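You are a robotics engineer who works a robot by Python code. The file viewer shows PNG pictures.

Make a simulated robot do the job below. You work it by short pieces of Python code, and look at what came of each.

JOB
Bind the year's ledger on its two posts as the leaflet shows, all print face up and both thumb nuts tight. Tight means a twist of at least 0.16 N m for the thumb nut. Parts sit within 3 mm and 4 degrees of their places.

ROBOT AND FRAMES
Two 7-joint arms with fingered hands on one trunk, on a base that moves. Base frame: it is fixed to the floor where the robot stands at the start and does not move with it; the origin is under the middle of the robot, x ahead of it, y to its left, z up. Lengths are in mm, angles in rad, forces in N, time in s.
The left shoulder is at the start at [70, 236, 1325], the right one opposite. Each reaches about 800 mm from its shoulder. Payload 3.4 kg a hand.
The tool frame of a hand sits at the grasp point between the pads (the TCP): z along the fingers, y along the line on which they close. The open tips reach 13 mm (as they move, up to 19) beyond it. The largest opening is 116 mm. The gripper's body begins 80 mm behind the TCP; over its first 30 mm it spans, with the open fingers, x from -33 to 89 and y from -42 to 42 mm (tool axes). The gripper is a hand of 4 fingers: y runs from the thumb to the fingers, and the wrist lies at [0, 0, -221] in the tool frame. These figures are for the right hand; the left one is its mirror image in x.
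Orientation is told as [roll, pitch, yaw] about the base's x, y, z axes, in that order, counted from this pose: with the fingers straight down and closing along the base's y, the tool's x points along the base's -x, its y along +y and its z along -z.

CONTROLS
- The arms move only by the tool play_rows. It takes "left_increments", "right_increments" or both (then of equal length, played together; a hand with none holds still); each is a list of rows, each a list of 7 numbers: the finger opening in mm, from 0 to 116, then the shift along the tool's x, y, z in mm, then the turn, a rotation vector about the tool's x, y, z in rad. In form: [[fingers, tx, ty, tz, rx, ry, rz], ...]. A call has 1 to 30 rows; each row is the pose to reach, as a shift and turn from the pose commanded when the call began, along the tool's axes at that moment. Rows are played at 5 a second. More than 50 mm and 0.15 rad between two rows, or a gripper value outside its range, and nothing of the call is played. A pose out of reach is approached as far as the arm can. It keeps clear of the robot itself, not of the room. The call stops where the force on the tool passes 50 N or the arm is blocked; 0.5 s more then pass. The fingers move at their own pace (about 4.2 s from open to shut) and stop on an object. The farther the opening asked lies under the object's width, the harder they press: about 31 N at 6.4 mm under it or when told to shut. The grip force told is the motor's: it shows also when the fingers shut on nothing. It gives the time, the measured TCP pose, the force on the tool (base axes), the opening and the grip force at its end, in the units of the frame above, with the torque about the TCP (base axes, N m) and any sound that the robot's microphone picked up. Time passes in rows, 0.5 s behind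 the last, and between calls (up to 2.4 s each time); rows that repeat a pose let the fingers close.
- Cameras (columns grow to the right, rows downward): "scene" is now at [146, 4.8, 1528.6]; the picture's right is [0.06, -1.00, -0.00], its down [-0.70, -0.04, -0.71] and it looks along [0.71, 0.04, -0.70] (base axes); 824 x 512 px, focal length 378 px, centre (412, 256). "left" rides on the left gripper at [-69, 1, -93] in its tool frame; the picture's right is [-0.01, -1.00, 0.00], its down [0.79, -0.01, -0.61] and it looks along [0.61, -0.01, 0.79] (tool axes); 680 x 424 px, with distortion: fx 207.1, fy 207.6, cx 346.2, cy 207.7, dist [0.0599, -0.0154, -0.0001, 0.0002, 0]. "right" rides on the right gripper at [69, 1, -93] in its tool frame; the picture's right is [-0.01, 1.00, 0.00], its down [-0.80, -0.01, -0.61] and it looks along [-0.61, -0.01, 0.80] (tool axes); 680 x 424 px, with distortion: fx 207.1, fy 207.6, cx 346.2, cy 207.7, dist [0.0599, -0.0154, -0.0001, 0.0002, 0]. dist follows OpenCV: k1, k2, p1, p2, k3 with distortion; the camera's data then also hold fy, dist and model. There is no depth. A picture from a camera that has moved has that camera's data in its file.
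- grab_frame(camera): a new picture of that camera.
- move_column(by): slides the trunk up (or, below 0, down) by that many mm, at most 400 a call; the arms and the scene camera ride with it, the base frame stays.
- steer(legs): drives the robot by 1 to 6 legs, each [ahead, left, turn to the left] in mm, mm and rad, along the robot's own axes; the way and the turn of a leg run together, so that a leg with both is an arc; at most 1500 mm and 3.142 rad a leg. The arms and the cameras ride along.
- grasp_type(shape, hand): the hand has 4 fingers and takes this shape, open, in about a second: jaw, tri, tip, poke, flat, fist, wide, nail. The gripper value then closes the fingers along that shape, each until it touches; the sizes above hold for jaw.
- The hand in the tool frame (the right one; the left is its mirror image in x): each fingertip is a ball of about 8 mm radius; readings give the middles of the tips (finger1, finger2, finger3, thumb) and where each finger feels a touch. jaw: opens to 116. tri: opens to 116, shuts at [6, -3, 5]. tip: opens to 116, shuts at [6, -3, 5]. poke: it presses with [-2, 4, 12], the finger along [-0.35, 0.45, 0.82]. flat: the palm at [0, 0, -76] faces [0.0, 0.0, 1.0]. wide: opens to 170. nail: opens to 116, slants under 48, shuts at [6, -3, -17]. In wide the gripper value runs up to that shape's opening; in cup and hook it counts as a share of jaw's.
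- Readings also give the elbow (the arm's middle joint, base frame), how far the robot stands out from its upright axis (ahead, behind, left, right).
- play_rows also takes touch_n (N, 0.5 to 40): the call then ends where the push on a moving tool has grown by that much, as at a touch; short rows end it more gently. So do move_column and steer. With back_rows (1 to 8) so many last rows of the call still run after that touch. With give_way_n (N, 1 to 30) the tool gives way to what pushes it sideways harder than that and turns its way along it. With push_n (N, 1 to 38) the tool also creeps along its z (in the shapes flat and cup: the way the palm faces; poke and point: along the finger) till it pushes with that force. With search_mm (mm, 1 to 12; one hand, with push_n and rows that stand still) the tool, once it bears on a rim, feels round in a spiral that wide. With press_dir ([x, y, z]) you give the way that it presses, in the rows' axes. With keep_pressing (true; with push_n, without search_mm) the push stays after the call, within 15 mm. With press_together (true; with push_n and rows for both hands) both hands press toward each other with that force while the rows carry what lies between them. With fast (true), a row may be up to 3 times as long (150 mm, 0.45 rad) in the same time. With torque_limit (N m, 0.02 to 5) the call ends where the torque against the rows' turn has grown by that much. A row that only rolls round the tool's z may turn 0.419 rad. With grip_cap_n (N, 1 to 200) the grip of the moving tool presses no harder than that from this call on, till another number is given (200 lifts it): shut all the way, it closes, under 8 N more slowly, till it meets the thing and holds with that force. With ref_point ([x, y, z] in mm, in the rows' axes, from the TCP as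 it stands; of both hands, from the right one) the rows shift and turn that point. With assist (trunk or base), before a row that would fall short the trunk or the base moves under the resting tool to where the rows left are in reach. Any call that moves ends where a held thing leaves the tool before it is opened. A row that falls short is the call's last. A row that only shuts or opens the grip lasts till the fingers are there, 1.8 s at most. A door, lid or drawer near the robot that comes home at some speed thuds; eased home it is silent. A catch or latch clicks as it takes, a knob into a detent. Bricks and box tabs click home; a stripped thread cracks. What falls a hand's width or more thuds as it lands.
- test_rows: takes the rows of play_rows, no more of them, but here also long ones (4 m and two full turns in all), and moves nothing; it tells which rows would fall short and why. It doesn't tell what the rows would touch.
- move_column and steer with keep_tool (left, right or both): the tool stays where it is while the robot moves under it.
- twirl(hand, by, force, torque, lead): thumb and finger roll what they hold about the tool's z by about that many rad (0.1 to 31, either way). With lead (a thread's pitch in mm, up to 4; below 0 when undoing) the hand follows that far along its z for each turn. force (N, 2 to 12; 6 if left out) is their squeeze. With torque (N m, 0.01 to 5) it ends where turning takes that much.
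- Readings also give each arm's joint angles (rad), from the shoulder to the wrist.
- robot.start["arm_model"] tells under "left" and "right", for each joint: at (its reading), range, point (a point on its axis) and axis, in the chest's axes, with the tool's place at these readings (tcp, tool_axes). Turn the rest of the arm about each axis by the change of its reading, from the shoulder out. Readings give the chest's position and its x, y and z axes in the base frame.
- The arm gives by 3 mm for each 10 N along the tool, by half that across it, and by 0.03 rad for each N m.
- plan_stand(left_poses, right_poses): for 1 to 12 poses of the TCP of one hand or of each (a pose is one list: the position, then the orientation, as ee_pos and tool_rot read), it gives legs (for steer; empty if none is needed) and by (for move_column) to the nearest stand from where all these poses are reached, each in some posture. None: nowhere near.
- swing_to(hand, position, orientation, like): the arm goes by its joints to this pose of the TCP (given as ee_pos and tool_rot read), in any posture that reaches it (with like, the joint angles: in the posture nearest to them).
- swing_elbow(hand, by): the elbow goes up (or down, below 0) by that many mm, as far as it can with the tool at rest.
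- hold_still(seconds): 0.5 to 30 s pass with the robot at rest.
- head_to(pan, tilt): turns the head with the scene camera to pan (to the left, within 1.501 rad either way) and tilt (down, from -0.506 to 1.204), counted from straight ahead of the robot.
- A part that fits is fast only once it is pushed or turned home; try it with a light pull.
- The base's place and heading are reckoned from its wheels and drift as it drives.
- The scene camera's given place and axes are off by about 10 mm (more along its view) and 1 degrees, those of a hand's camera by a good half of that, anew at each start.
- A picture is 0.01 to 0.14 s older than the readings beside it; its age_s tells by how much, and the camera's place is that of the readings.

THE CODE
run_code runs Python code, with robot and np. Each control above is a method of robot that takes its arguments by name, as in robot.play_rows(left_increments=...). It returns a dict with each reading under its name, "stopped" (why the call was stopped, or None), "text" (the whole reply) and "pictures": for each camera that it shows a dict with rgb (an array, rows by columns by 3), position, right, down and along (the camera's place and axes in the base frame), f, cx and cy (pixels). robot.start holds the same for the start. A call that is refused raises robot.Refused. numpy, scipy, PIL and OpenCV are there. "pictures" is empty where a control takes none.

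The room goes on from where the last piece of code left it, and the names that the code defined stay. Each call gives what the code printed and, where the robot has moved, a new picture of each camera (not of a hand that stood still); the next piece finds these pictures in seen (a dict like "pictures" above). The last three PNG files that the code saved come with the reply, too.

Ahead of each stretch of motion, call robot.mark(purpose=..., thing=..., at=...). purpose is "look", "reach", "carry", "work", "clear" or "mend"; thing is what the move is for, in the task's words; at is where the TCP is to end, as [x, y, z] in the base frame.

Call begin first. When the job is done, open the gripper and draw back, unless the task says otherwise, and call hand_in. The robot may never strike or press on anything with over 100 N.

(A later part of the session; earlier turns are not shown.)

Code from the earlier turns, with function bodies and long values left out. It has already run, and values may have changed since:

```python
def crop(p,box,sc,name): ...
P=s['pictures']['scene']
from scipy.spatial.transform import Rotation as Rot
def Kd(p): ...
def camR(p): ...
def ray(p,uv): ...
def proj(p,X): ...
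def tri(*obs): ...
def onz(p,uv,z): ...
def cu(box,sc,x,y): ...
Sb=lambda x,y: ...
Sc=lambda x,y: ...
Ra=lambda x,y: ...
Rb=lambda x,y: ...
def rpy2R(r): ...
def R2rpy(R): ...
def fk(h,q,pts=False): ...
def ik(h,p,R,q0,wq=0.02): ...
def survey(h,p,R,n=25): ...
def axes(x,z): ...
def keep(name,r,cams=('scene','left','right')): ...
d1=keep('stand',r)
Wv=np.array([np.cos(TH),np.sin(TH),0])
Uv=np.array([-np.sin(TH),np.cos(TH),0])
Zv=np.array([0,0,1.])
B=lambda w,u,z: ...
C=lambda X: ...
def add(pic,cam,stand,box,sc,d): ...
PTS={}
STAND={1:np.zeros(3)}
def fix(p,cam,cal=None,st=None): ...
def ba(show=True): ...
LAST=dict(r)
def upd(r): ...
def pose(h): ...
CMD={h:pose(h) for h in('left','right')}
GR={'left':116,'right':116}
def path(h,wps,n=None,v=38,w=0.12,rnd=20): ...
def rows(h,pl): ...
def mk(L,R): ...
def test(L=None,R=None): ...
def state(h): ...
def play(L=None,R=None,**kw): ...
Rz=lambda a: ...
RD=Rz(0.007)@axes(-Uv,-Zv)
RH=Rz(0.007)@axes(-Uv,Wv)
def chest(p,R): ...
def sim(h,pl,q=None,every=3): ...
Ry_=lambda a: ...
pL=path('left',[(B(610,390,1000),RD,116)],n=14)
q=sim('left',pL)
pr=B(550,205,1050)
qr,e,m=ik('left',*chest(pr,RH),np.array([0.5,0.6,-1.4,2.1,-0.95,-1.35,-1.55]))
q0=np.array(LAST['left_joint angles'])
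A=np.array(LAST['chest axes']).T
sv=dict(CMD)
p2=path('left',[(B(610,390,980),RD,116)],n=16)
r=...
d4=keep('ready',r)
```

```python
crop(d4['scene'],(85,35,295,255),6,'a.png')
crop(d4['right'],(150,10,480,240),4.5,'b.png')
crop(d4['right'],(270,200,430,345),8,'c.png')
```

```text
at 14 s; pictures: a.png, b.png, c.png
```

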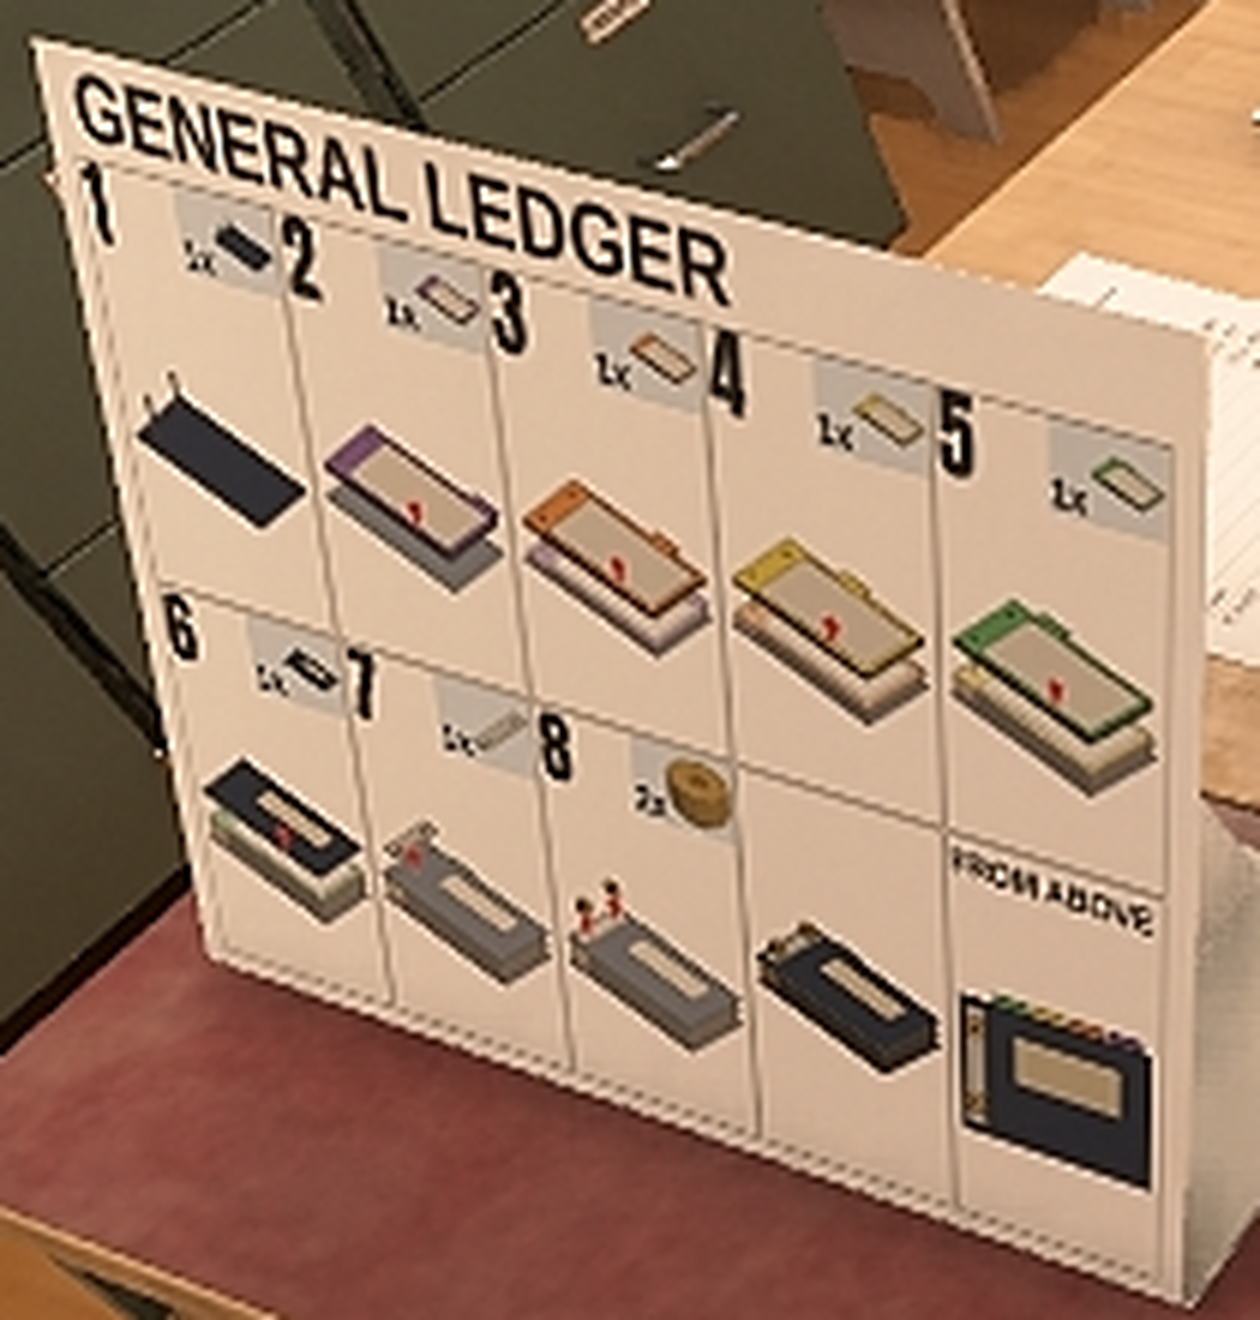

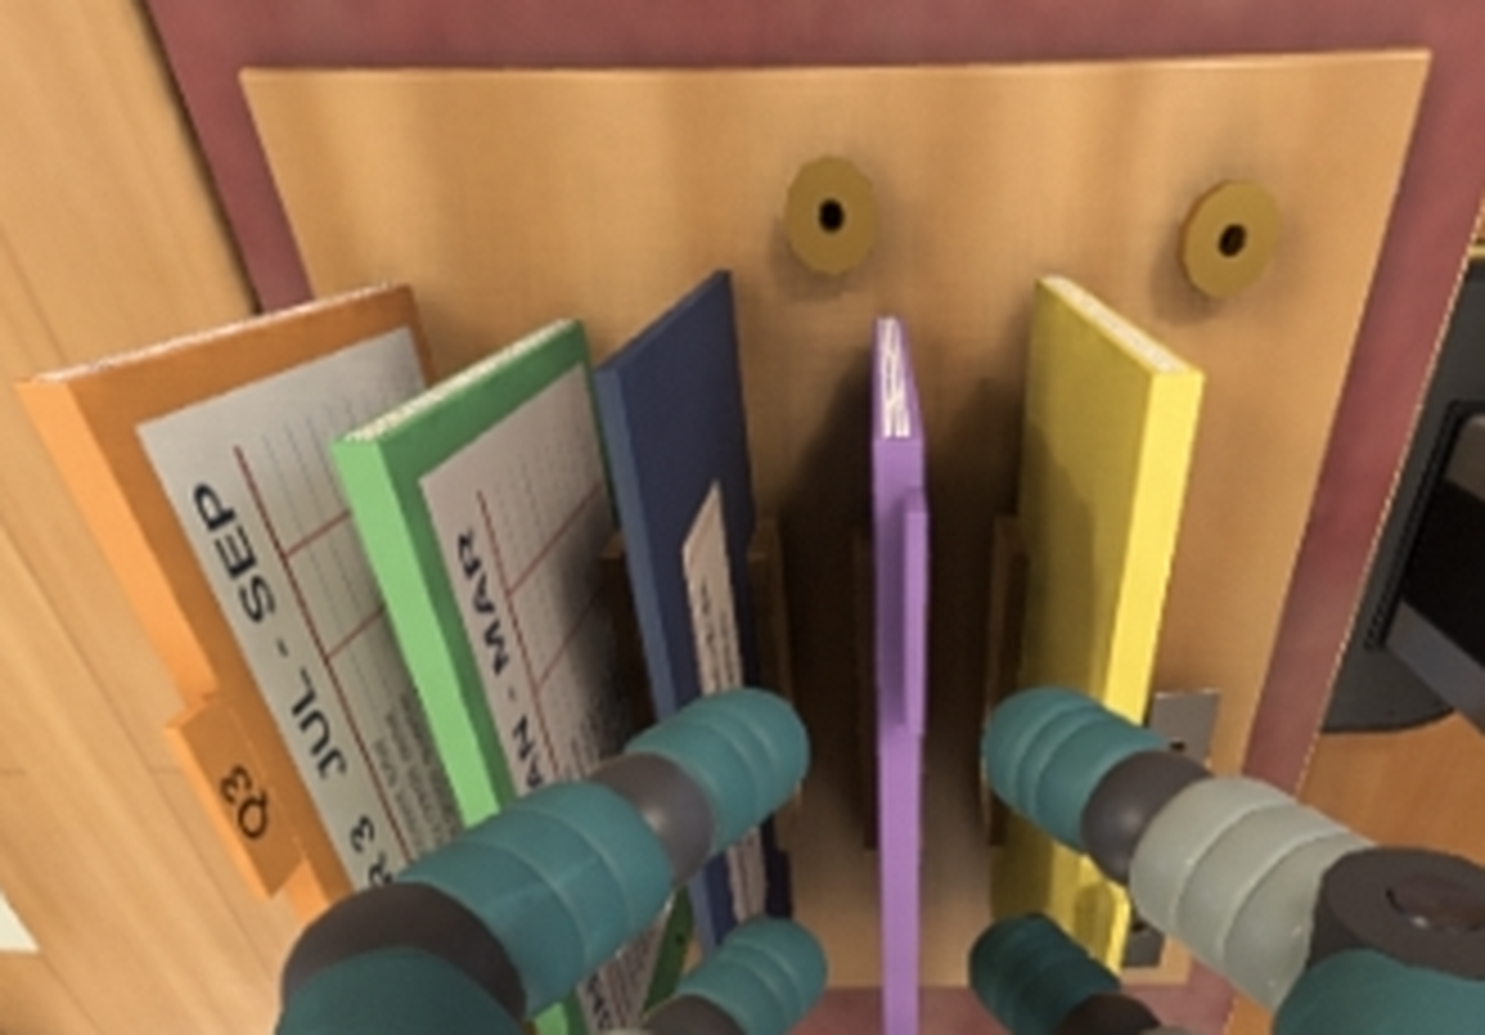

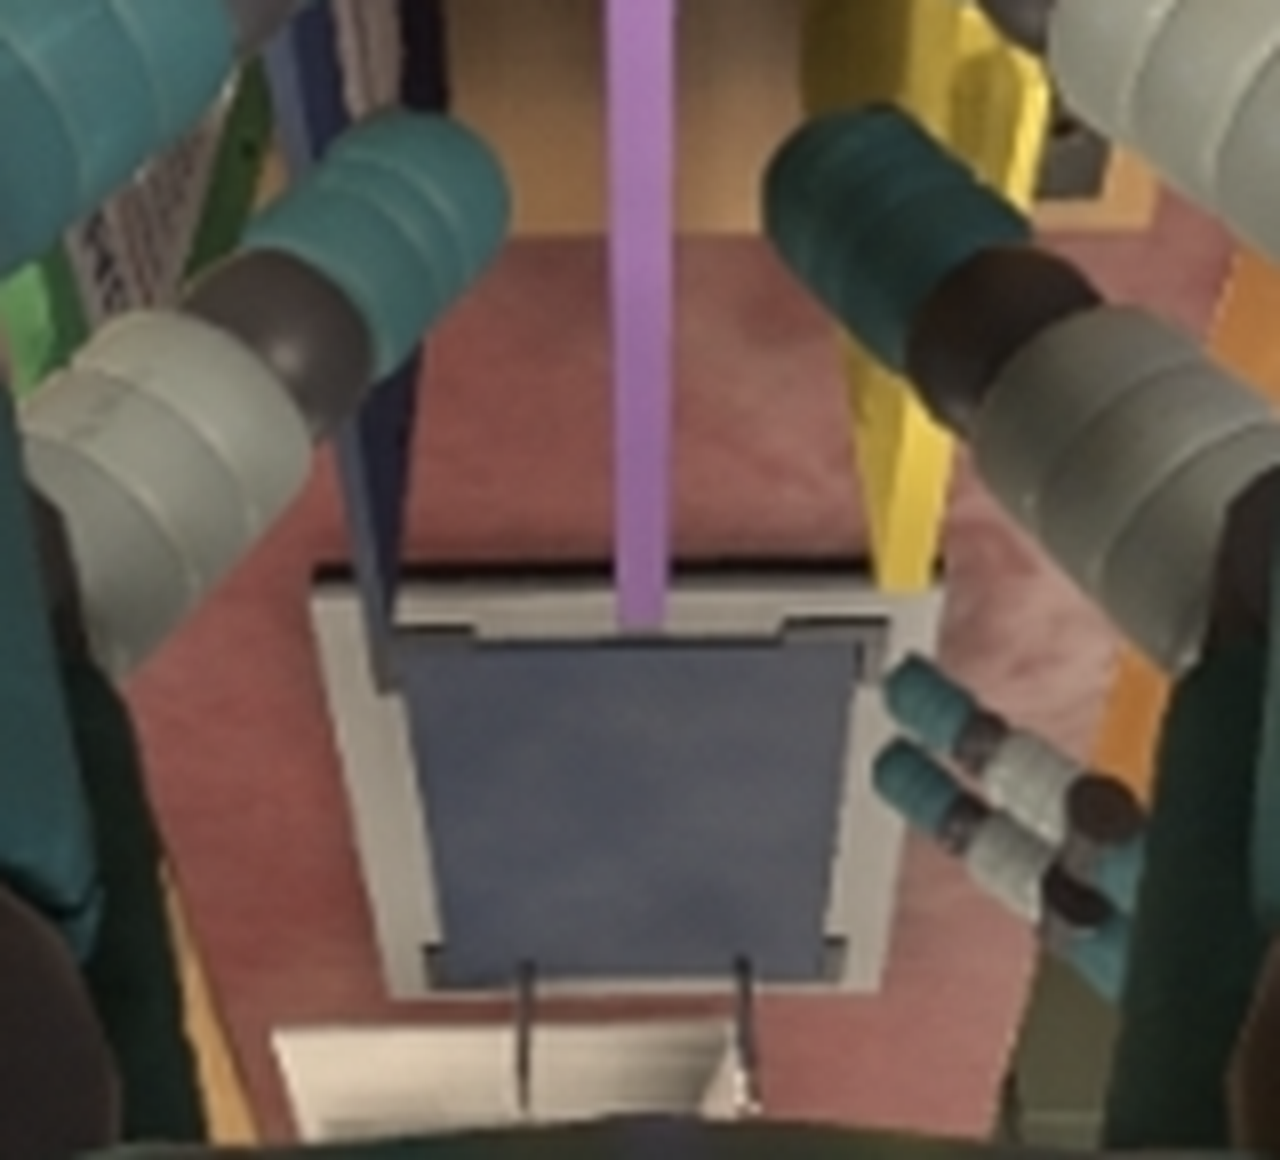

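```python
crop(d4['left'],(180,170,440,380),6,'a.png')
crop(d4['left'],(60,0,260,220),6,'b.png')
crop(d4['scene'],(480,200,760,470),5,'c.png')
```

```text
at 14 s; pictures: a.png, b.png, c.png
```

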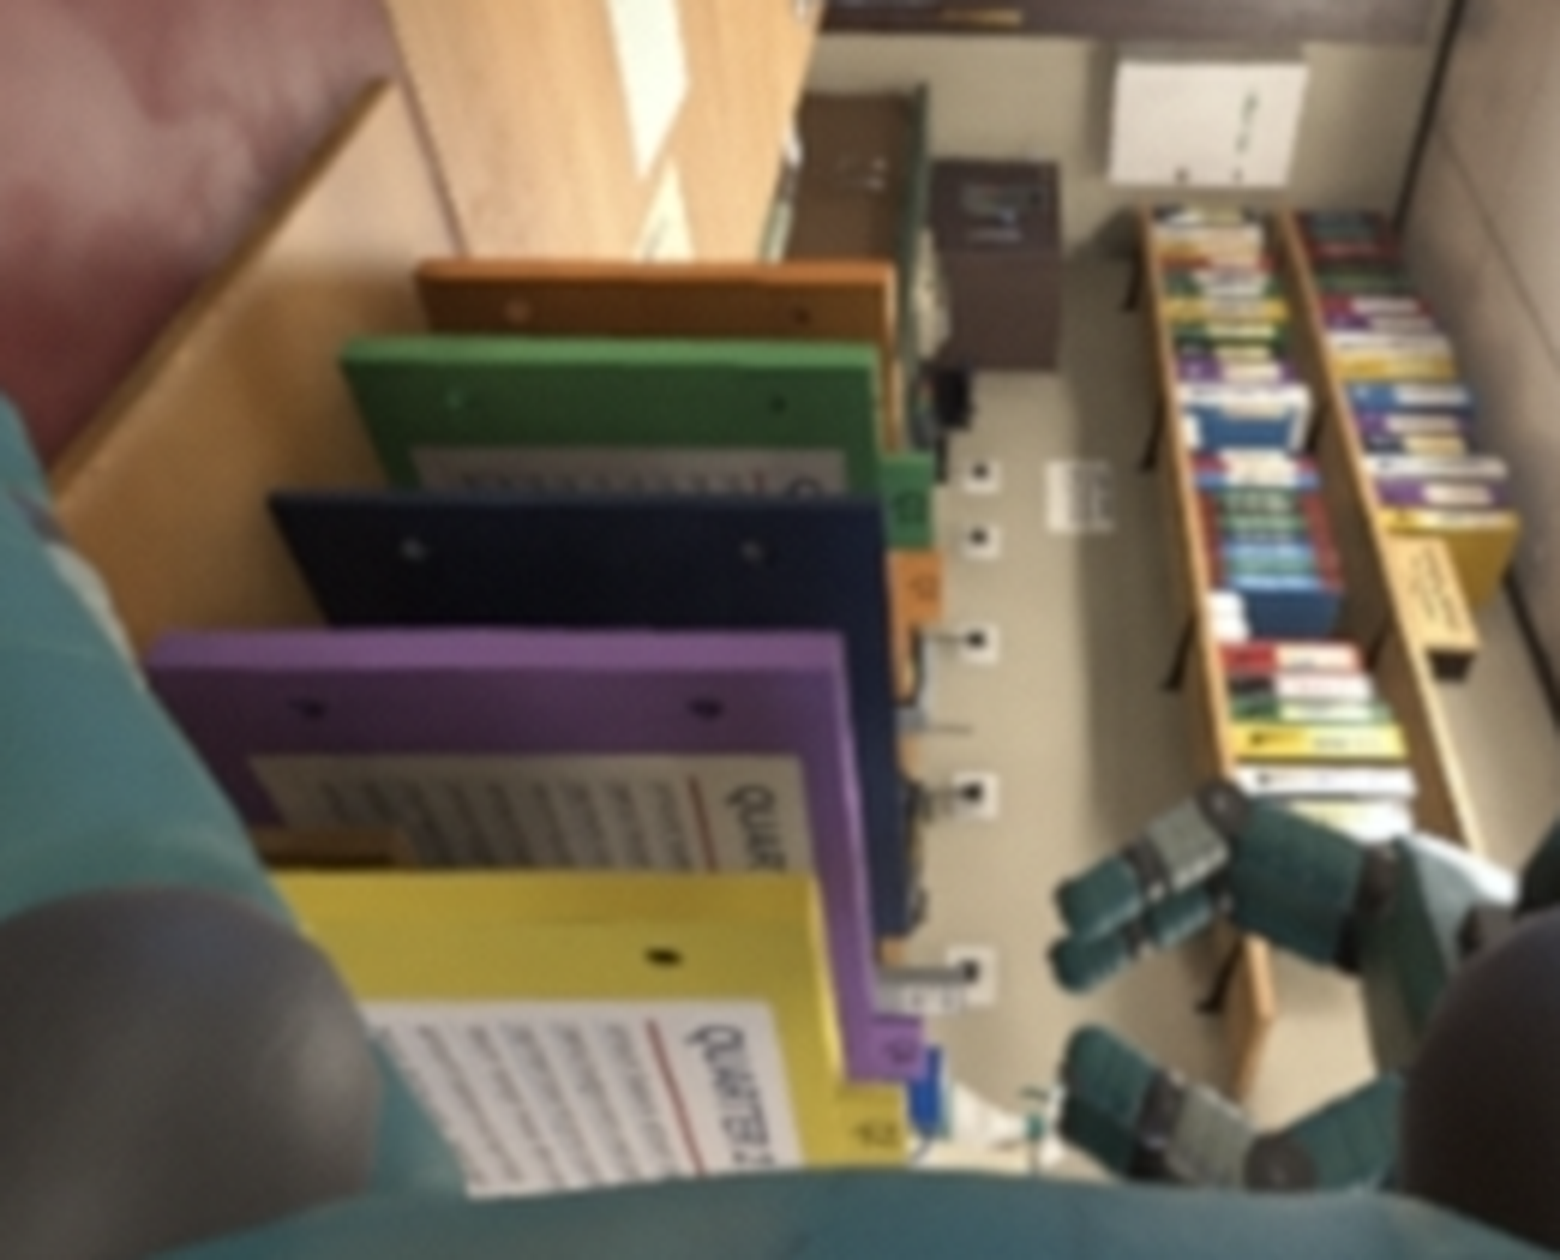

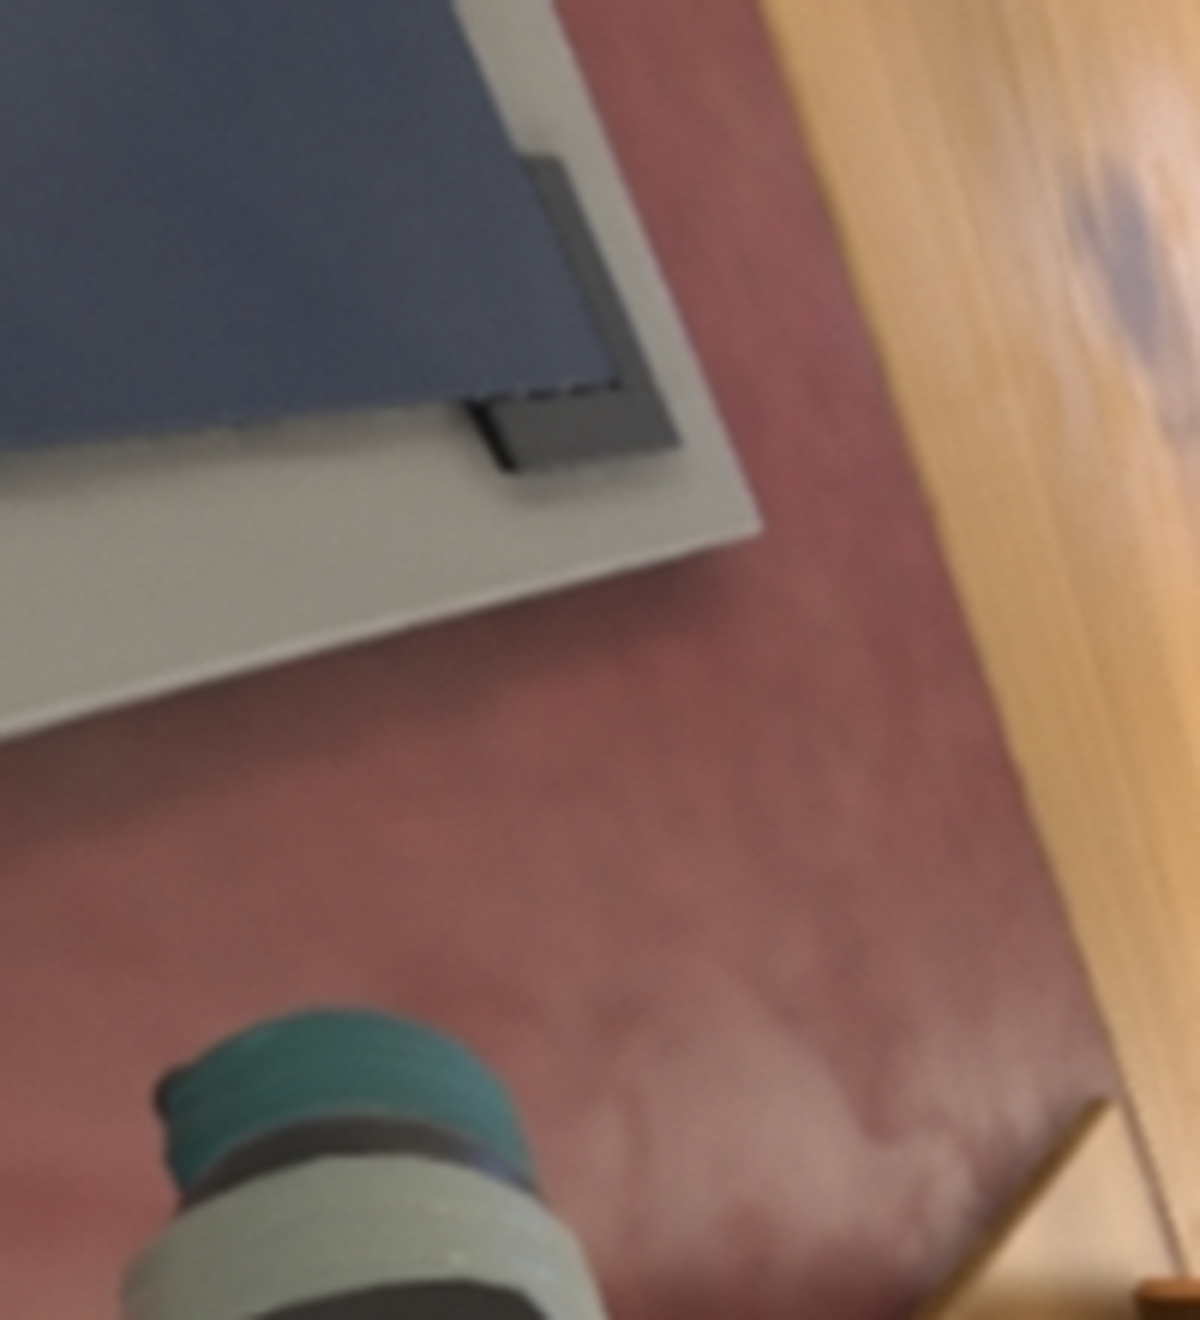

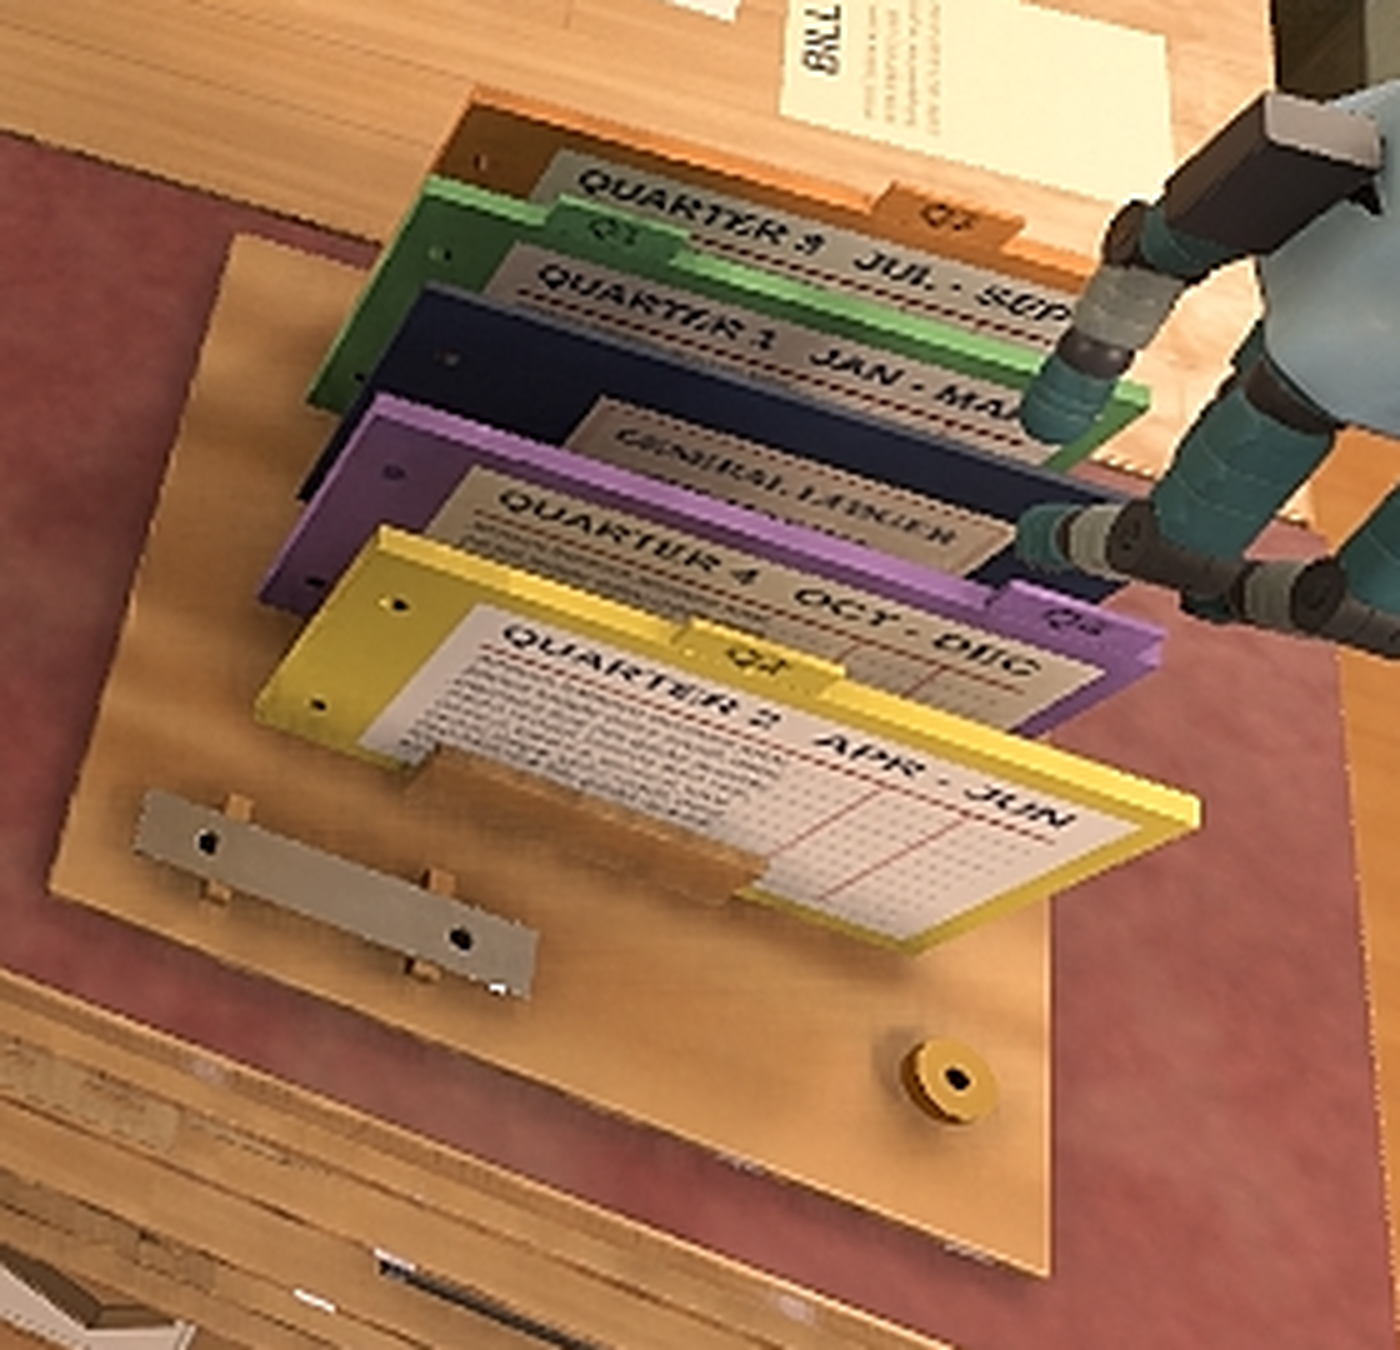

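```python
add(d4['right'],'right',1,(150,10),4.5,dict(boardBR=(240,70),boardFR=(1432,52),nut2=(831,215),nut1=(1232,240),yTR=(1204,373),yBR=(1064,277),pTR=(921,438),nTR=(620,371),gTR=(379,441),oTR=(63,379)))
add(d4['right'],'right',1,(270,200),8,dict(pTL=(661,629),yTL=(926,592),jBR=(312,598),jFR=(945,588),jBL=(392,998),jFL=(881,991),p2b=(527,964),p1b=(742,961)))
add(d4['left'],'left',1,(180,170),6,dict(boardBL=(392,80),oh2=(800,316),gh2=(778,404),nh2=(752,550),ph2=(706,707),yh2=(663,957),pTL=(835,668),gTL=(872,363),oTL=(884,281),ph1=(310,707)))
add(d4['left'],'left',1,(60,0),6,dict(jBR=(765,530),cBR=(681,446)))
add(d4['scene'],'scene',1,(480,200),5,dict(boardBL=(235,236),boardFL=(49,887),boardFR=(1048,1275),nut1=(958,1079),barL=(208,841),barR=(461,938),yh1=(319,706),yh2=(397,604),ph2=(394,472),ph1=(315,582),nh2=(448,357),gh2=(441,254),oh2=(483,161),yTR=(1199,825),yTL=(376,548),yBL=(254,716),yBR=(910,953)))
ba()
pf=fix(d4['right'],'right');z=PTS['pTR'][2]
for nm,a,b,zz in[('p',(873,438),(921,438),z),('y',(1152,373),(1204,373),z),('g',(331,443),(379,441),z),('o',(18,380),(63,379),z),('n',(597,372),(620,371),PTS['nTR'][2])]:
    print(nm,C(onz(pf,cu((150,10),4.5,*a),zz)),C(onz(pf,cu((150,10),4.5,*b),zz)))
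p,R=pose('right');print((proj(pf,p+np.array(LAST['right_fingertips'])@R.T)-(150,10))*4.5)
print('leaflet top',C(tri((fix(d1['scene'],'scene'),(155.5,225.5)),(fix(d4['scene'],'scene'),cu((85,35),6,1208,337)))[0]))
```

```text
scene [ -1.7    4.22   5.39  -5.31 -12.57 -11.03] +- [1.76 1.38 1.19 2.18 2.33 2.1 ]
left [  4.47  -0.43   0.43  -0.81   0.66 -10.7 ] +- [1.2  1.23 0.73 2.57 2.37 1.87]
right [-2.11 -2.39 -8.89 -6.24  2.87 -0.38] +- [0.59 0.88 0.98 1.3  1.69 2.08]
stand 0 [ 0.85  1.02 -3.39]
scene 0 25 rms 0.43 [('oTR', [0.3, -1.6]), ('p1t', [-1.6, -1.0])]
right 0 20 rms 0.24 []
scene 1 34 rms 0.24 []
right 1 27 rms 0.21 []
left 1 15 rms 0.17 []
right 1 18 rms 0.21 []
left 1 12 rms 0.19 []
scene 1 17 rms 0.19 []
barL [508.77  51.56 900.59] [0.62 0.77 1.91]
barR [509.65 -28.34 900.57] [0.58 0.66 1.91]
boardBL [755.03  96.73 888.63] [1.46 0.75 1.92]
boardBR [ 759.84 -201.33  888.61] [1.04 1.02 1.92]
boardFL [479.33  92.99 888.55] [0.63 0.93 1.92]
boardFR [ 483.   -204.16  888.6 ] [0.73 0.76 1.91]
cBR [684.01 250.01 896.64] [1.47 0.99 1.85]
cFL [525.48 478.57 896.71] [1.47 2.16 1.87]
cFR [528.48 247.76 896.7 ] [0.97 1.28 1.87]
gTL [ 689.07   54.91 1023.07] [1.09 0.7  1.47]
gTR [ 690.78 -153.66 1023.04] [0.73 0.73 1.47]
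gh2 [687.85  41.41 997.67] [1.06 0.63 1.69]
jBL [696.4  494.59 892.46] [2.03 2.   1.88]
jBR [700.78 236.73 892.51] [1.45 0.94 1.86]
jFL [509.12 491.69 892.42] [1.44 2.23 1.88]
jFR [512.66 233.66 892.44] [0.89 1.25 1.87]
nTL [ 646.22   49.16 1029.56] [1.17 0.76 1.65]
nTR [ 649.87 -164.82 1029.58] [0.65 0.7  1.63]
nh2 [648.45  33.03 997.88] [0.9  0.62 1.67]
nut1 [ 524.55 -171.16  901.58] [0.62 0.7  1.89]
nut2 [ 623.32 -176.85  901.58] [0.66 0.77 1.9 ]
oTL [ 730.98   47.82 1023.04] [1.23 0.71 1.47]
oTR [ 733.92 -161.37 1023.04] [0.9  0.81 1.47]
oh2 [731.48  34.21 997.14] [1.26 0.64 1.75]
p1b [563.9  454.42 897.68] [1.46 1.98 1.95]
p1t [563.92 454.41 946.23] [1.46 1.97 1.82]
p2b [643.35 455.55 897.68] [1.74 1.89 1.95]
p2t [643.33 455.56 946.22] [1.75 1.89 1.82]
pTL [ 603.14   54.31 1023.21] [0.7  0.61 1.45]
pTR [ 605.49 -154.82 1023.13] [0.56 0.65 1.47]
ph1 [602.18  41.66 917.99] [0.93 0.98 1.9 ]
ph2 [602.98  40.68 996.62] [0.75 0.64 1.6 ]
yBL [561.12  45.51 888.63] [0.74 0.75 1.92]
yBR [ 563.17 -163.27  888.65] [0.63 0.71 1.92]
yTL [ 560.24   45.92 1023.08] [0.6  0.63 1.45]
yTR [ 562.65 -163.2  1023.13] [0.55 0.63 1.46]
yh1 [559.55  31.54 917.54] [0.76 0.68 2.03]
yh2 [560.31  31.41 996.33] [0.62 0.65 1.57]
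p [ 612.98 -154.73 1023.13] [ 605.35 -154.69 1023.13]
y [ 570.37 -163.2  1023.13] [ 562.48 -163.06 1023.13]
g [ 698.08 -153.39 1023.13] [ 690.6  -153.79 1023.13]
o [ 740.49 -161.22 1023.13] [ 733.91 -161.47 1023.13]
n [ 653.08 -164.7  1029.58] [ 649.73 -164.86 1029.58]
[[1060.67  753.69]
 [1034.4   970.88]
 [ 780.61  975.93]
 [ 760.54  745.37]]
leaflet top [ 712.7   546.17 1141.38]
at 14 s; pictures: none, as the robot has not moved
```

```python
RD=Rz(0.012)@axes(-Uv,-Zv);RH=Rz(0.012)@axes(-Uv,Wv)
g=B(608.8,-120,1010.5)
robot.mark(purpose='reach',thing='Quarter 4 section',at=g.tolist())
r=play(R=path('right',[(B(608.8,-120,1050),RD,18),(g,RD,18)],v=22))
if np.linalg.norm(r['right_ft_force'])<3:
    r=play(R=[(g,RD,0)]*2)
print(r['text'])
```

```text
right wuz [ 606.75 -121.03 1010.8 ] cmd [ 608.8 -120.  1010.5] drot [-0.002, 0.0002, -0.0008] F [-0.65 -0.48  0.8 ] T [-0.02  0.02  0.04] w 18.2 g 0.0 
  tips [[18.5, 17.3, 4.6], [-19.1, 17.5, 4.1], [-18.6, -16.4, 4.4], [19.1, -17.5, 4.8]] q [-1.105, 2.407, 0.686, 1.834, -1.339, 0.963, 0.862]
t 15.6 stopped None {"right joints allow a turn about the tool's z of": [2.094, -3.84]}
right wuz [ 606.55 -121.06 1010.3 ] cmd [ 608.8 -120.  1010.5] drot [-0.001, 0.0001, 0.0032] F [ 0.17  0.22 -0.2 ] T [-0.01  0.01  0.05] w 4.4 g 30.8 
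  tips [[19.2, 10.0, 4.6], [-18.3, 10.4, 4.0], [-19.3, -7.6, 4.0], [18.4, -6.8, 3.4]] q [-1.107, 2.409, 0.686, 1.836, -1.34, 0.963, 0.862]
t 17.2 stopped None {'left_mean force': [-0.03, 0.09, 0.11], 'right_mean force': [0.13, -0.08, 0.27], 'right_touch': [[19.8, 5.2, 4.5], [-19.0, 5.2, 3.6], [-19.7, -2.6, 4.5], [19.3, -2.2, 2.9]], "right joints allow a turn about the tool's z of": [2.094, -3.84]}
time: 17.2
left_ee_pos: [570.7, 136.7, 1050.8]
left_tool_rot: [-1.569, -0.002, 1.461]
left_ft_force: [-0.1, 0.7, 0.1]
left_mean force: [-0.03, 0.09, 0.11]
left_wrist_torque: [-0.01, 0.0, 0.03]
left_width: 169.9
left_grip_force: 0.1
left_shape: wide
left_fingertips: [[-18.4, 95.4, -14.0], [19.5, 94.0, -14.5], [19.2, -94.5, -14.1], [-18.6, -95.4, -13.7]]
left_joint angles: [0.169, 0.688, -1.367, 2.147, -1.286, -1.393, -1.499]
left_elbow: [319.5, 462.8, 1098.2]
right_ee_pos: [587.7, -192.8, 1010.3]
right_tool_rot: [0.0, 0.001, 1.466]
right_ft_force: [0.2, 0.2, -0.2]
right_mean force: [0.13, -0.08, 0.27]
right_wrist_torque: [-0.01, 0.01, 0.05]
right_width: 4.4
right_grip_force: 30.8
right_shape: jaw
right_fingertips: [[19.2, 10.0, 4.6], [-18.3, 10.4, 4.0], [-19.3, -7.6, 4.0], [18.4, -6.8, 3.4]]
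right_touch: [[19.8, 5.2, 4.5], [-19.0, 5.2, 3.6], [-19.7, -2.6, 4.5], [19.3, -2.2, 2.9]]
right_joint angles: [-1.107, 2.409, 0.686, 1.836, -1.34, 0.963, 0.862]
right_elbow: [381.8, -345.0, 1401.7]
right joints allow a turn about the tool's z of: [2.094, -3.84]
trunk travel left (down, up): [-831.0, 109.0]
robot x, y, heading: [159.8, 87.6, -0.119]
stands out: [511.0, 263.0, 453.0, 484.0]
chest position: [162.1, 89.0, 1324.5]
chest axes: [[0.9928, -0.1199, -0.0021], [0.1199, 0.9928, 0.0004], [0.002, -0.0006, 1.0]]
head pan, tilt: [0.379, 0.981]
at 17 s; pictures: scene, right
```

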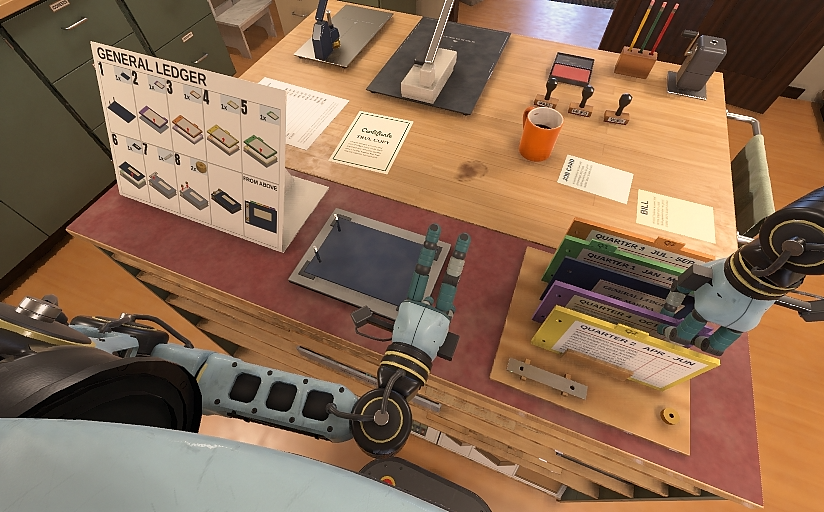

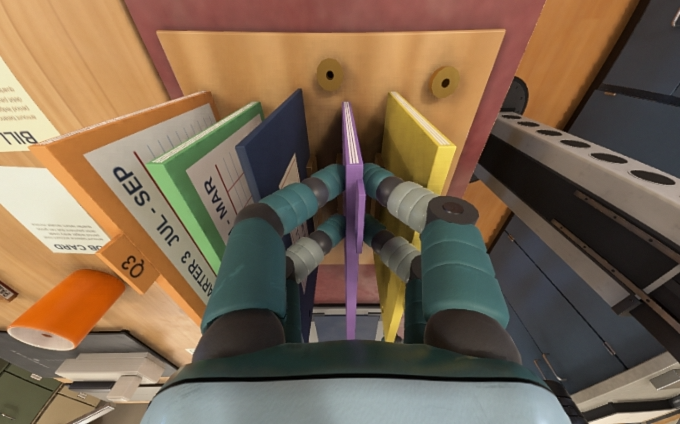

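```python
def sync(*hs):
    for h in hs: CMD[h]=pose(h)
sync('right')
HR=B(615,110,1105)
pR=path('right',[(B(607,-118,1085),RD,0),(B(608,60,1105),RD,0),(HR,RD,0)],v=28,rnd=18)
t=robot.test_rows(**mk(None,pR))['text'];print(t)
if 'short' not in t:
    robot.mark(purpose='carry',thing='Quarter 4 section',at=HR.tolist())
    r=play(R=pR)
    d5=keep('ho1',r)
```

```text
right hand would fall short: row 8, 9, 10, 11, 12, 13 (row 8: joint 1, 2 at its end (1 is at the shoulder); short by 10.0 mm and 0.0 rad; another posture of the arm reaches the last pose; with assist the robot looks for a place from which the rows are in reach)
right fingertips at the last pose, as now bent (base frame): [[613.0, 18.0, 1103.0], [618.0, 56.0, 1103.0], [634.0, 54.0, 1103.0], [630.0, 16.0, 1104.0]]
at 17 s; pictures: scene
```

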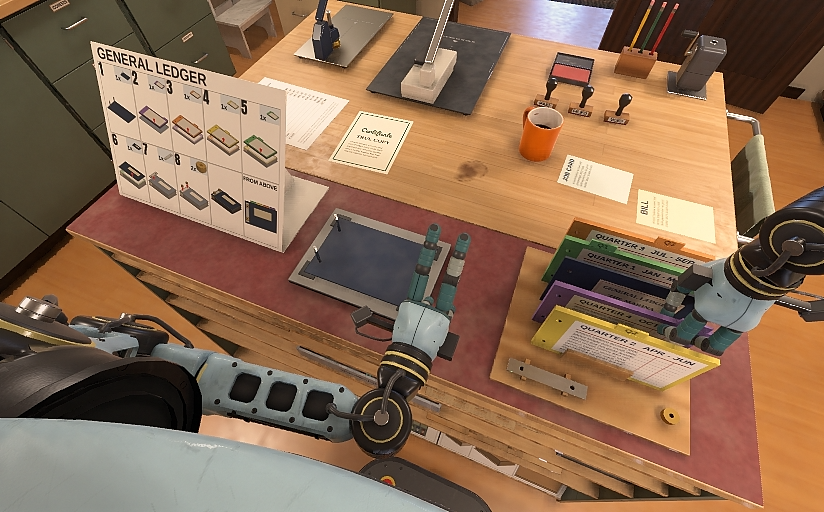

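```python
def joint_path(h,q0,q1,pts,n=11):
    A=np.array(LAST['chest axes']).T;f=lambda x:C(A@x+LAST['chest position']).round()
    for a in np.linspace(0,1,n):
        p,R,pp=fk(h,q0+(q1-q0)*a,True)
        print(f(p),'tilt %.2f'%np.arccos(-R[2,2]),'elbow',f(pp[3]),[f(p+R@np.array(x)).tolist() for x in pts])
pR=path('right',[(B(607,-120,1200),RD,0)],v=30)
qa=sim('right',pR);test(None,pR)
for tgt in [B(615,0,1200),B(615,110,1170)]:
    qb,e,m=ik('right',*chest(tgt,RD),np.array([2.1,0.4,-2.1,1.6,-0.95,1.45,0.95]));print(qb,e,m)
    joint_path('right',qa,qb,[(-175,0,122),(35,0,122)])
```

```text
2 [-0.99  2.37  0.73  1.86 -1.26  1.09  0.82] e0.0 m0.16 [ 254. -412.   98.]
5 [-0.84  2.34  0.8   1.86 -1.15  1.26  0.78] e0.0 m0.23 [ 232. -418.  122.]
8 [-0.75  2.34  0.85  1.81 -1.06  1.39  0.75] e0.0 m0.23 [ 221. -417.  138.]
every row is in reach
right fingertips at the last pose, as now bent (base frame): [[577.0, -209.0, 1197.0], [581.0, -171.0, 1197.0], [598.0, -173.0, 1197.0], [594.0, -211.0, 1198.0]]
[ 2.21  0.5  -2.07  1.68 -1.03  1.38  0.97] 0.0073132758918499526 0.4922551423454662
code19:6: RuntimeWarning: invalid value encountered in arccos
  print(f(p),'tilt %.2f'%np.arccos(-R[2,2]),'elbow',f(pp[3]),[f(p+R@np.array(x)).tolist() for x in pts])
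[ 607. -120. 1200.] tilt nan elbow [ 372. -310. 1462.] [[605.0, 55.0, 1078.0], [607.0, -155.0, 1078.0]]
[ 607. -216. 1226.] tilt 0.09 elbow [ 311. -348. 1461.] [[664.0, -43.0, 1116.0], [607.0, -245.0, 1103.0]]
[ 591. -278. 1227.] tilt 0.21 elbow [ 262. -377. 1432.] [[690.0, -108.0, 1144.0], [592.0, -289.0, 1101.0]]
[ 581. -295. 1206.] tilt 0.38 elbow [ 238. -395. 1386.] [[702.0, -127.0, 1157.0], [584.0, -282.0, 1080.0]]
[ 586. -268. 1181.] tilt 0.55 elbow [ 242. -402. 1336.] [[710.0, -96.0, 1164.0], [589.0, -231.0, 1059.0]]
[ 601. -207. 1167.] tilt 0.70 elbow [ 273. -396. 1297.] [[711.0, -24.0, 1177.0], [600.0, -152.0, 1053.0]]
[ 613. -128. 1169.] tilt 0.76 elbow [ 322. -379. 1282.] [[693.0, 68.0, 1192.0], [602.0, -66.0, 1059.0]]
[ 613.  -52. 1179.] tilt 0.73 elbow [ 374. -352. 1296.] [[655.0, 157.0, 1195.0], [591.0, 3.0, 1067.0]]
[ 604.    3. 1186.] tilt 0.57 elbow [ 416. -318. 1337.] [[610.0, 216.0, 1172.0], [580.0, 37.0, 1066.0]]
[ 600.   22. 1188.] tilt 0.32 elbow [ 436. -279. 1397.] [[588.0, 225.0, 1124.0], [584.0, 24.0, 1063.0]]
[ 615.   -0. 1200.] tilt nan elbow [ 427. -236. 1465.] [[613.0, 175.0, 1078.0], [615.0, -35.0, 1078.0]]
[ 2.1   0.16 -2.03  1.46 -0.99  1.32  1.09] 0.007214432015360089 0.5395204963122682
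[ 607. -120. 1200.] tilt nan elbow [ 372. -310. 1462.] [[605.0, 55.0, 1078.0], [607.0, -155.0, 1078.0]]
[ 611. -222. 1224.] tilt 0.12 elbow [ 309. -353. 1453.] [[677.0, -47.0, 1121.0], [611.0, -245.0, 1100.0]]
[ 598. -284. 1218.] tilt 0.28 elbow [ 262. -384. 1415.] [[710.0, -116.0, 1150.0], [599.0, -285.0, 1091.0]]
[ 593. -295. 1188.] tilt 0.49 elbow [ 242. -400. 1358.] [[729.0, -133.0, 1159.0], [597.0, -267.0, 1065.0]]
[ 606. -254. 1158.] tilt 0.69 elbow [ 256. -399. 1301.] [[744.0, -92.0, 1164.0], [608.0, -198.0, 1044.0]]
[ 627. -173. 1145.] tilt 0.85 elbow [ 299. -382. 1260.] [[748.0, -0.0, 1177.0], [620.0, -98.0, 1043.0]]
[ 637.  -71. 1154.] tilt 0.93 elbow [ 358. -351. 1248.] [[727.0, 118.0, 1198.0], [616.0, 9.0, 1057.0]]
[ 627.   27. 1169.] tilt 0.87 elbow [ 417. -308. 1269.] [[674.0, 232.0, 1204.0], [592.0, 95.0, 1068.0]]
[ 605.   97. 1175.] tilt 0.69 elbow [ 460. -257. 1318.] [[611.0, 310.0, 1175.0], [567.0, 139.0, 1062.0]]
[ 595.  126. 1168.] tilt 0.38 elbow [ 475. -202. 1384.] [[579.0, 330.0, 1111.0], [569.0, 131.0, 1044.0]]
[ 615.  110. 1170.] tilt nan elbow [ 460. -145. 1453.] [[613.0, 285.0, 1048.0], [615.0, 75.0, 1048.0]]
at 17 s; pictures: scene
```

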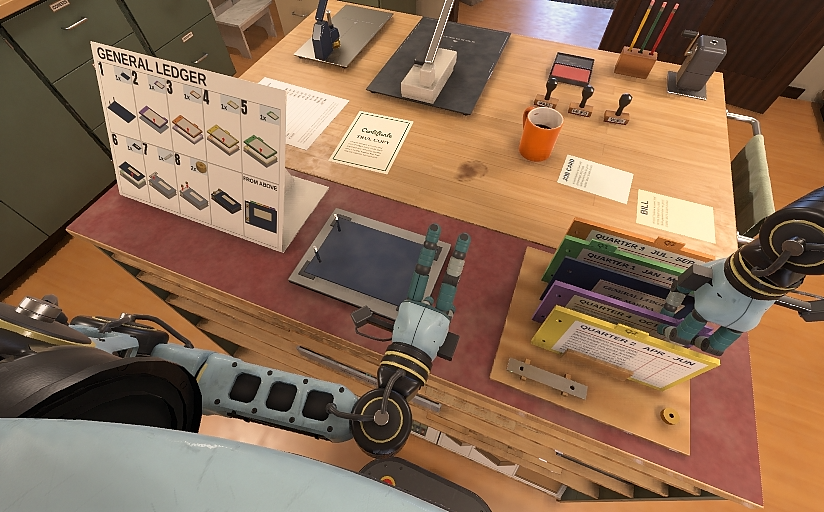

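```python
up=B(607,-135,1235)
pR=path('right',[(B(607,-121,1100),RD,0),(up,RD,0)],v=30)
t=robot.test_rows(**mk(None,pR))['text'];print(t)
if 'short' not in t:
    robot.mark(purpose='carry',thing='Quarter 4 section',at=up.tolist())
    r=play(R=pR)
    d5=keep('lift1',r)
    tgt=B(615,-10,1235)
    qb,e,m=ik('right',*chest(tgt,RD),np.array([2.2,0.5,-2.0,1.6,-0.95,1.5,0.95]));print(qb,e,m)
    joint_path('right',np.array(r['right_joint angles']),qb,[(-175,0,122),(35,0,122)])
```

```text
every row is in reach
right fingertips at the last pose, as now bent (base frame): [[575.0, -224.0, 1232.0], [579.0, -186.0, 1232.0], [596.0, -188.0, 1232.0], [592.0, -226.0, 1233.0]]
right wuz [ 608.39 -135.44 1237.3 ] cmd [ 607. -135. 1235.] drot [-0.007, 0.0008, -0.0008] F [ 0.48  0.16 -1.7 ] T [-0.11 -0.01 -0.03] w 4.2 g 31.0 
  tips [[19.2, 10.0, 4.6], [-18.3, 10.4, 4.0], [-19.3, -7.6, 4.0], [18.4, -6.8, 3.4]] q [-0.682, 2.313, 0.864, 1.772, -1.03, 1.492, 0.7]
t 19.9 stopped None {'right_touch': [[18.6, 5.6, 3.9], [-18.9, 5.0, 3.5], [-19.4, -2.5, 3.4], [19.3, -1.8, 3.0]], "right joints allow a turn about the tool's z of": [2.443, -3.665]}
[ 2.24  0.53 -2.01  1.64 -1.01  1.48  0.95] 0.0031932470943640693 0.5280366151565832
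[ 605. -137. 1239.] tilt 0.01 elbow [ 358. -315. 1469.] [[604.0, 38.0, 1116.0], [606.0, -172.0, 1117.0]]
[ 600. -227. 1261.] tilt 0.10 elbow [ 300. -351. 1463.] [[655.0, -52.0, 1152.0], [600.0, -254.0, 1137.0]]
[ 583. -284. 1258.] tilt 0.23 elbow [ 255. -379. 1432.] [[677.0, -111.0, 1178.0], [584.0, -293.0, 1132.0]]
[ 573. -301. 1236.] tilt 0.39 elbow [ 234. -396. 1386.] [[688.0, -127.0, 1190.0], [577.0, -286.0, 1110.0]]
[ 580. -276. 1210.] tilt 0.56 elbow [ 241. -402. 1338.] [[696.0, -98.0, 1197.0], [583.0, -239.0, 1089.0]]
[ 597. -220. 1196.] tilt 0.70 elbow [ 273. -396. 1302.] [[697.0, -32.0, 1207.0], [595.0, -165.0, 1081.0]]
[ 611. -146. 1198.] tilt 0.75 elbow [ 321. -380. 1289.] [[682.0, 54.0, 1220.0], [599.0, -86.0, 1086.0]]
[ 613.  -73. 1208.] tilt 0.71 elbow [ 371. -355. 1304.] [[648.0, 137.0, 1221.0], [593.0, -21.0, 1094.0]]
[ 607.  -18. 1216.] tilt 0.56 elbow [ 411. -322. 1345.] [[609.0, 194.0, 1199.0], [585.0, 13.0, 1096.0]]
[ 604.    5. 1222.] tilt 0.31 elbow [ 429. -285. 1403.] [[591.0, 207.0, 1155.0], [589.0, 5.0, 1096.0]]
[ 615.  -10. 1235.] tilt nan elbow [ 420. -244. 1469.] [[613.0, 165.0, 1113.0], [615.0, -45.0, 1113.0]]
at 20 s; pictures: scene, right
```

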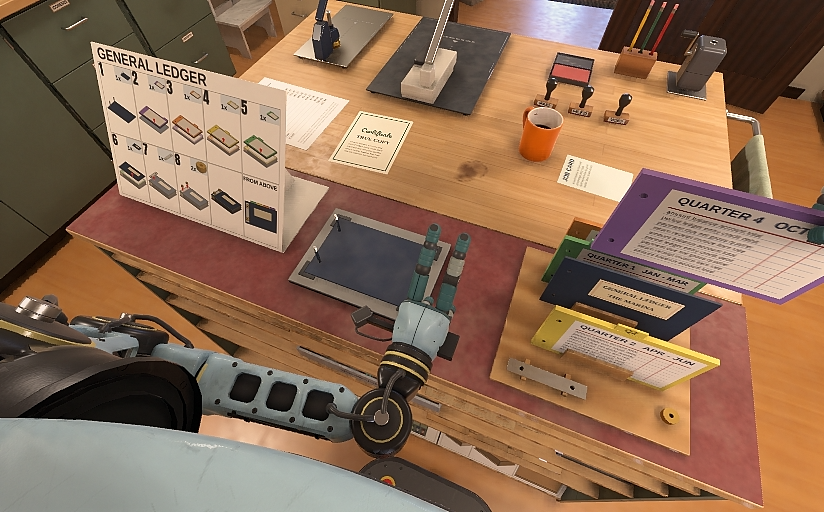

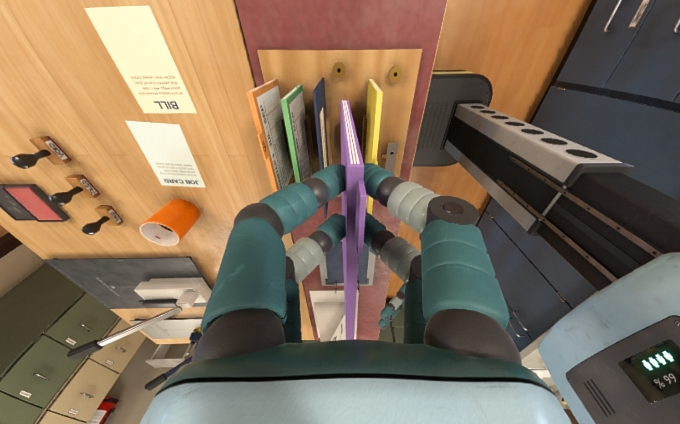

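```python
robot.mark(purpose='carry',thing='Quarter 4 section',at=HR.tolist())
r=upd(robot.swing_to(hand='right',position=tgt.tolist(),orientation=R2rpy(RD).tolist(),like=qb.tolist()))
sync('right');state('right');print(r['stopped'],r.get('right_touch'))
pR=path('right',[(B(615,85,1170),RD,0),(HR,RD,0)],v=28,rnd=18)
t=robot.test_rows(**mk(None,pR))['text'];print(t)
if 'short' not in t and not r['stopped'] and len(r.get('right_touch',[]))==4:
    r=play(R=pR)
    d6=keep('ho1',r)
```

```text
Traceback (most recent call last):
  File "code21", line 3, in <module>
    r=upd(robot.swing_to(hand='right',position=tgt.tolist(),orientation=R2rpy(RD).tolist(),like=qb.tolist()))
          ~~~~~~~~~~~~~~^^^^^^^^^^^^^^^^^^^^^^^^^^^^^^^^^^^^^^^^^^^^^^^^^^^^^^^^^^^^^^^^^^^^^^^^^^^^^^^^^^^^
Refused: it found no way there; nothing moved
at 20 s; pictures: scene
```

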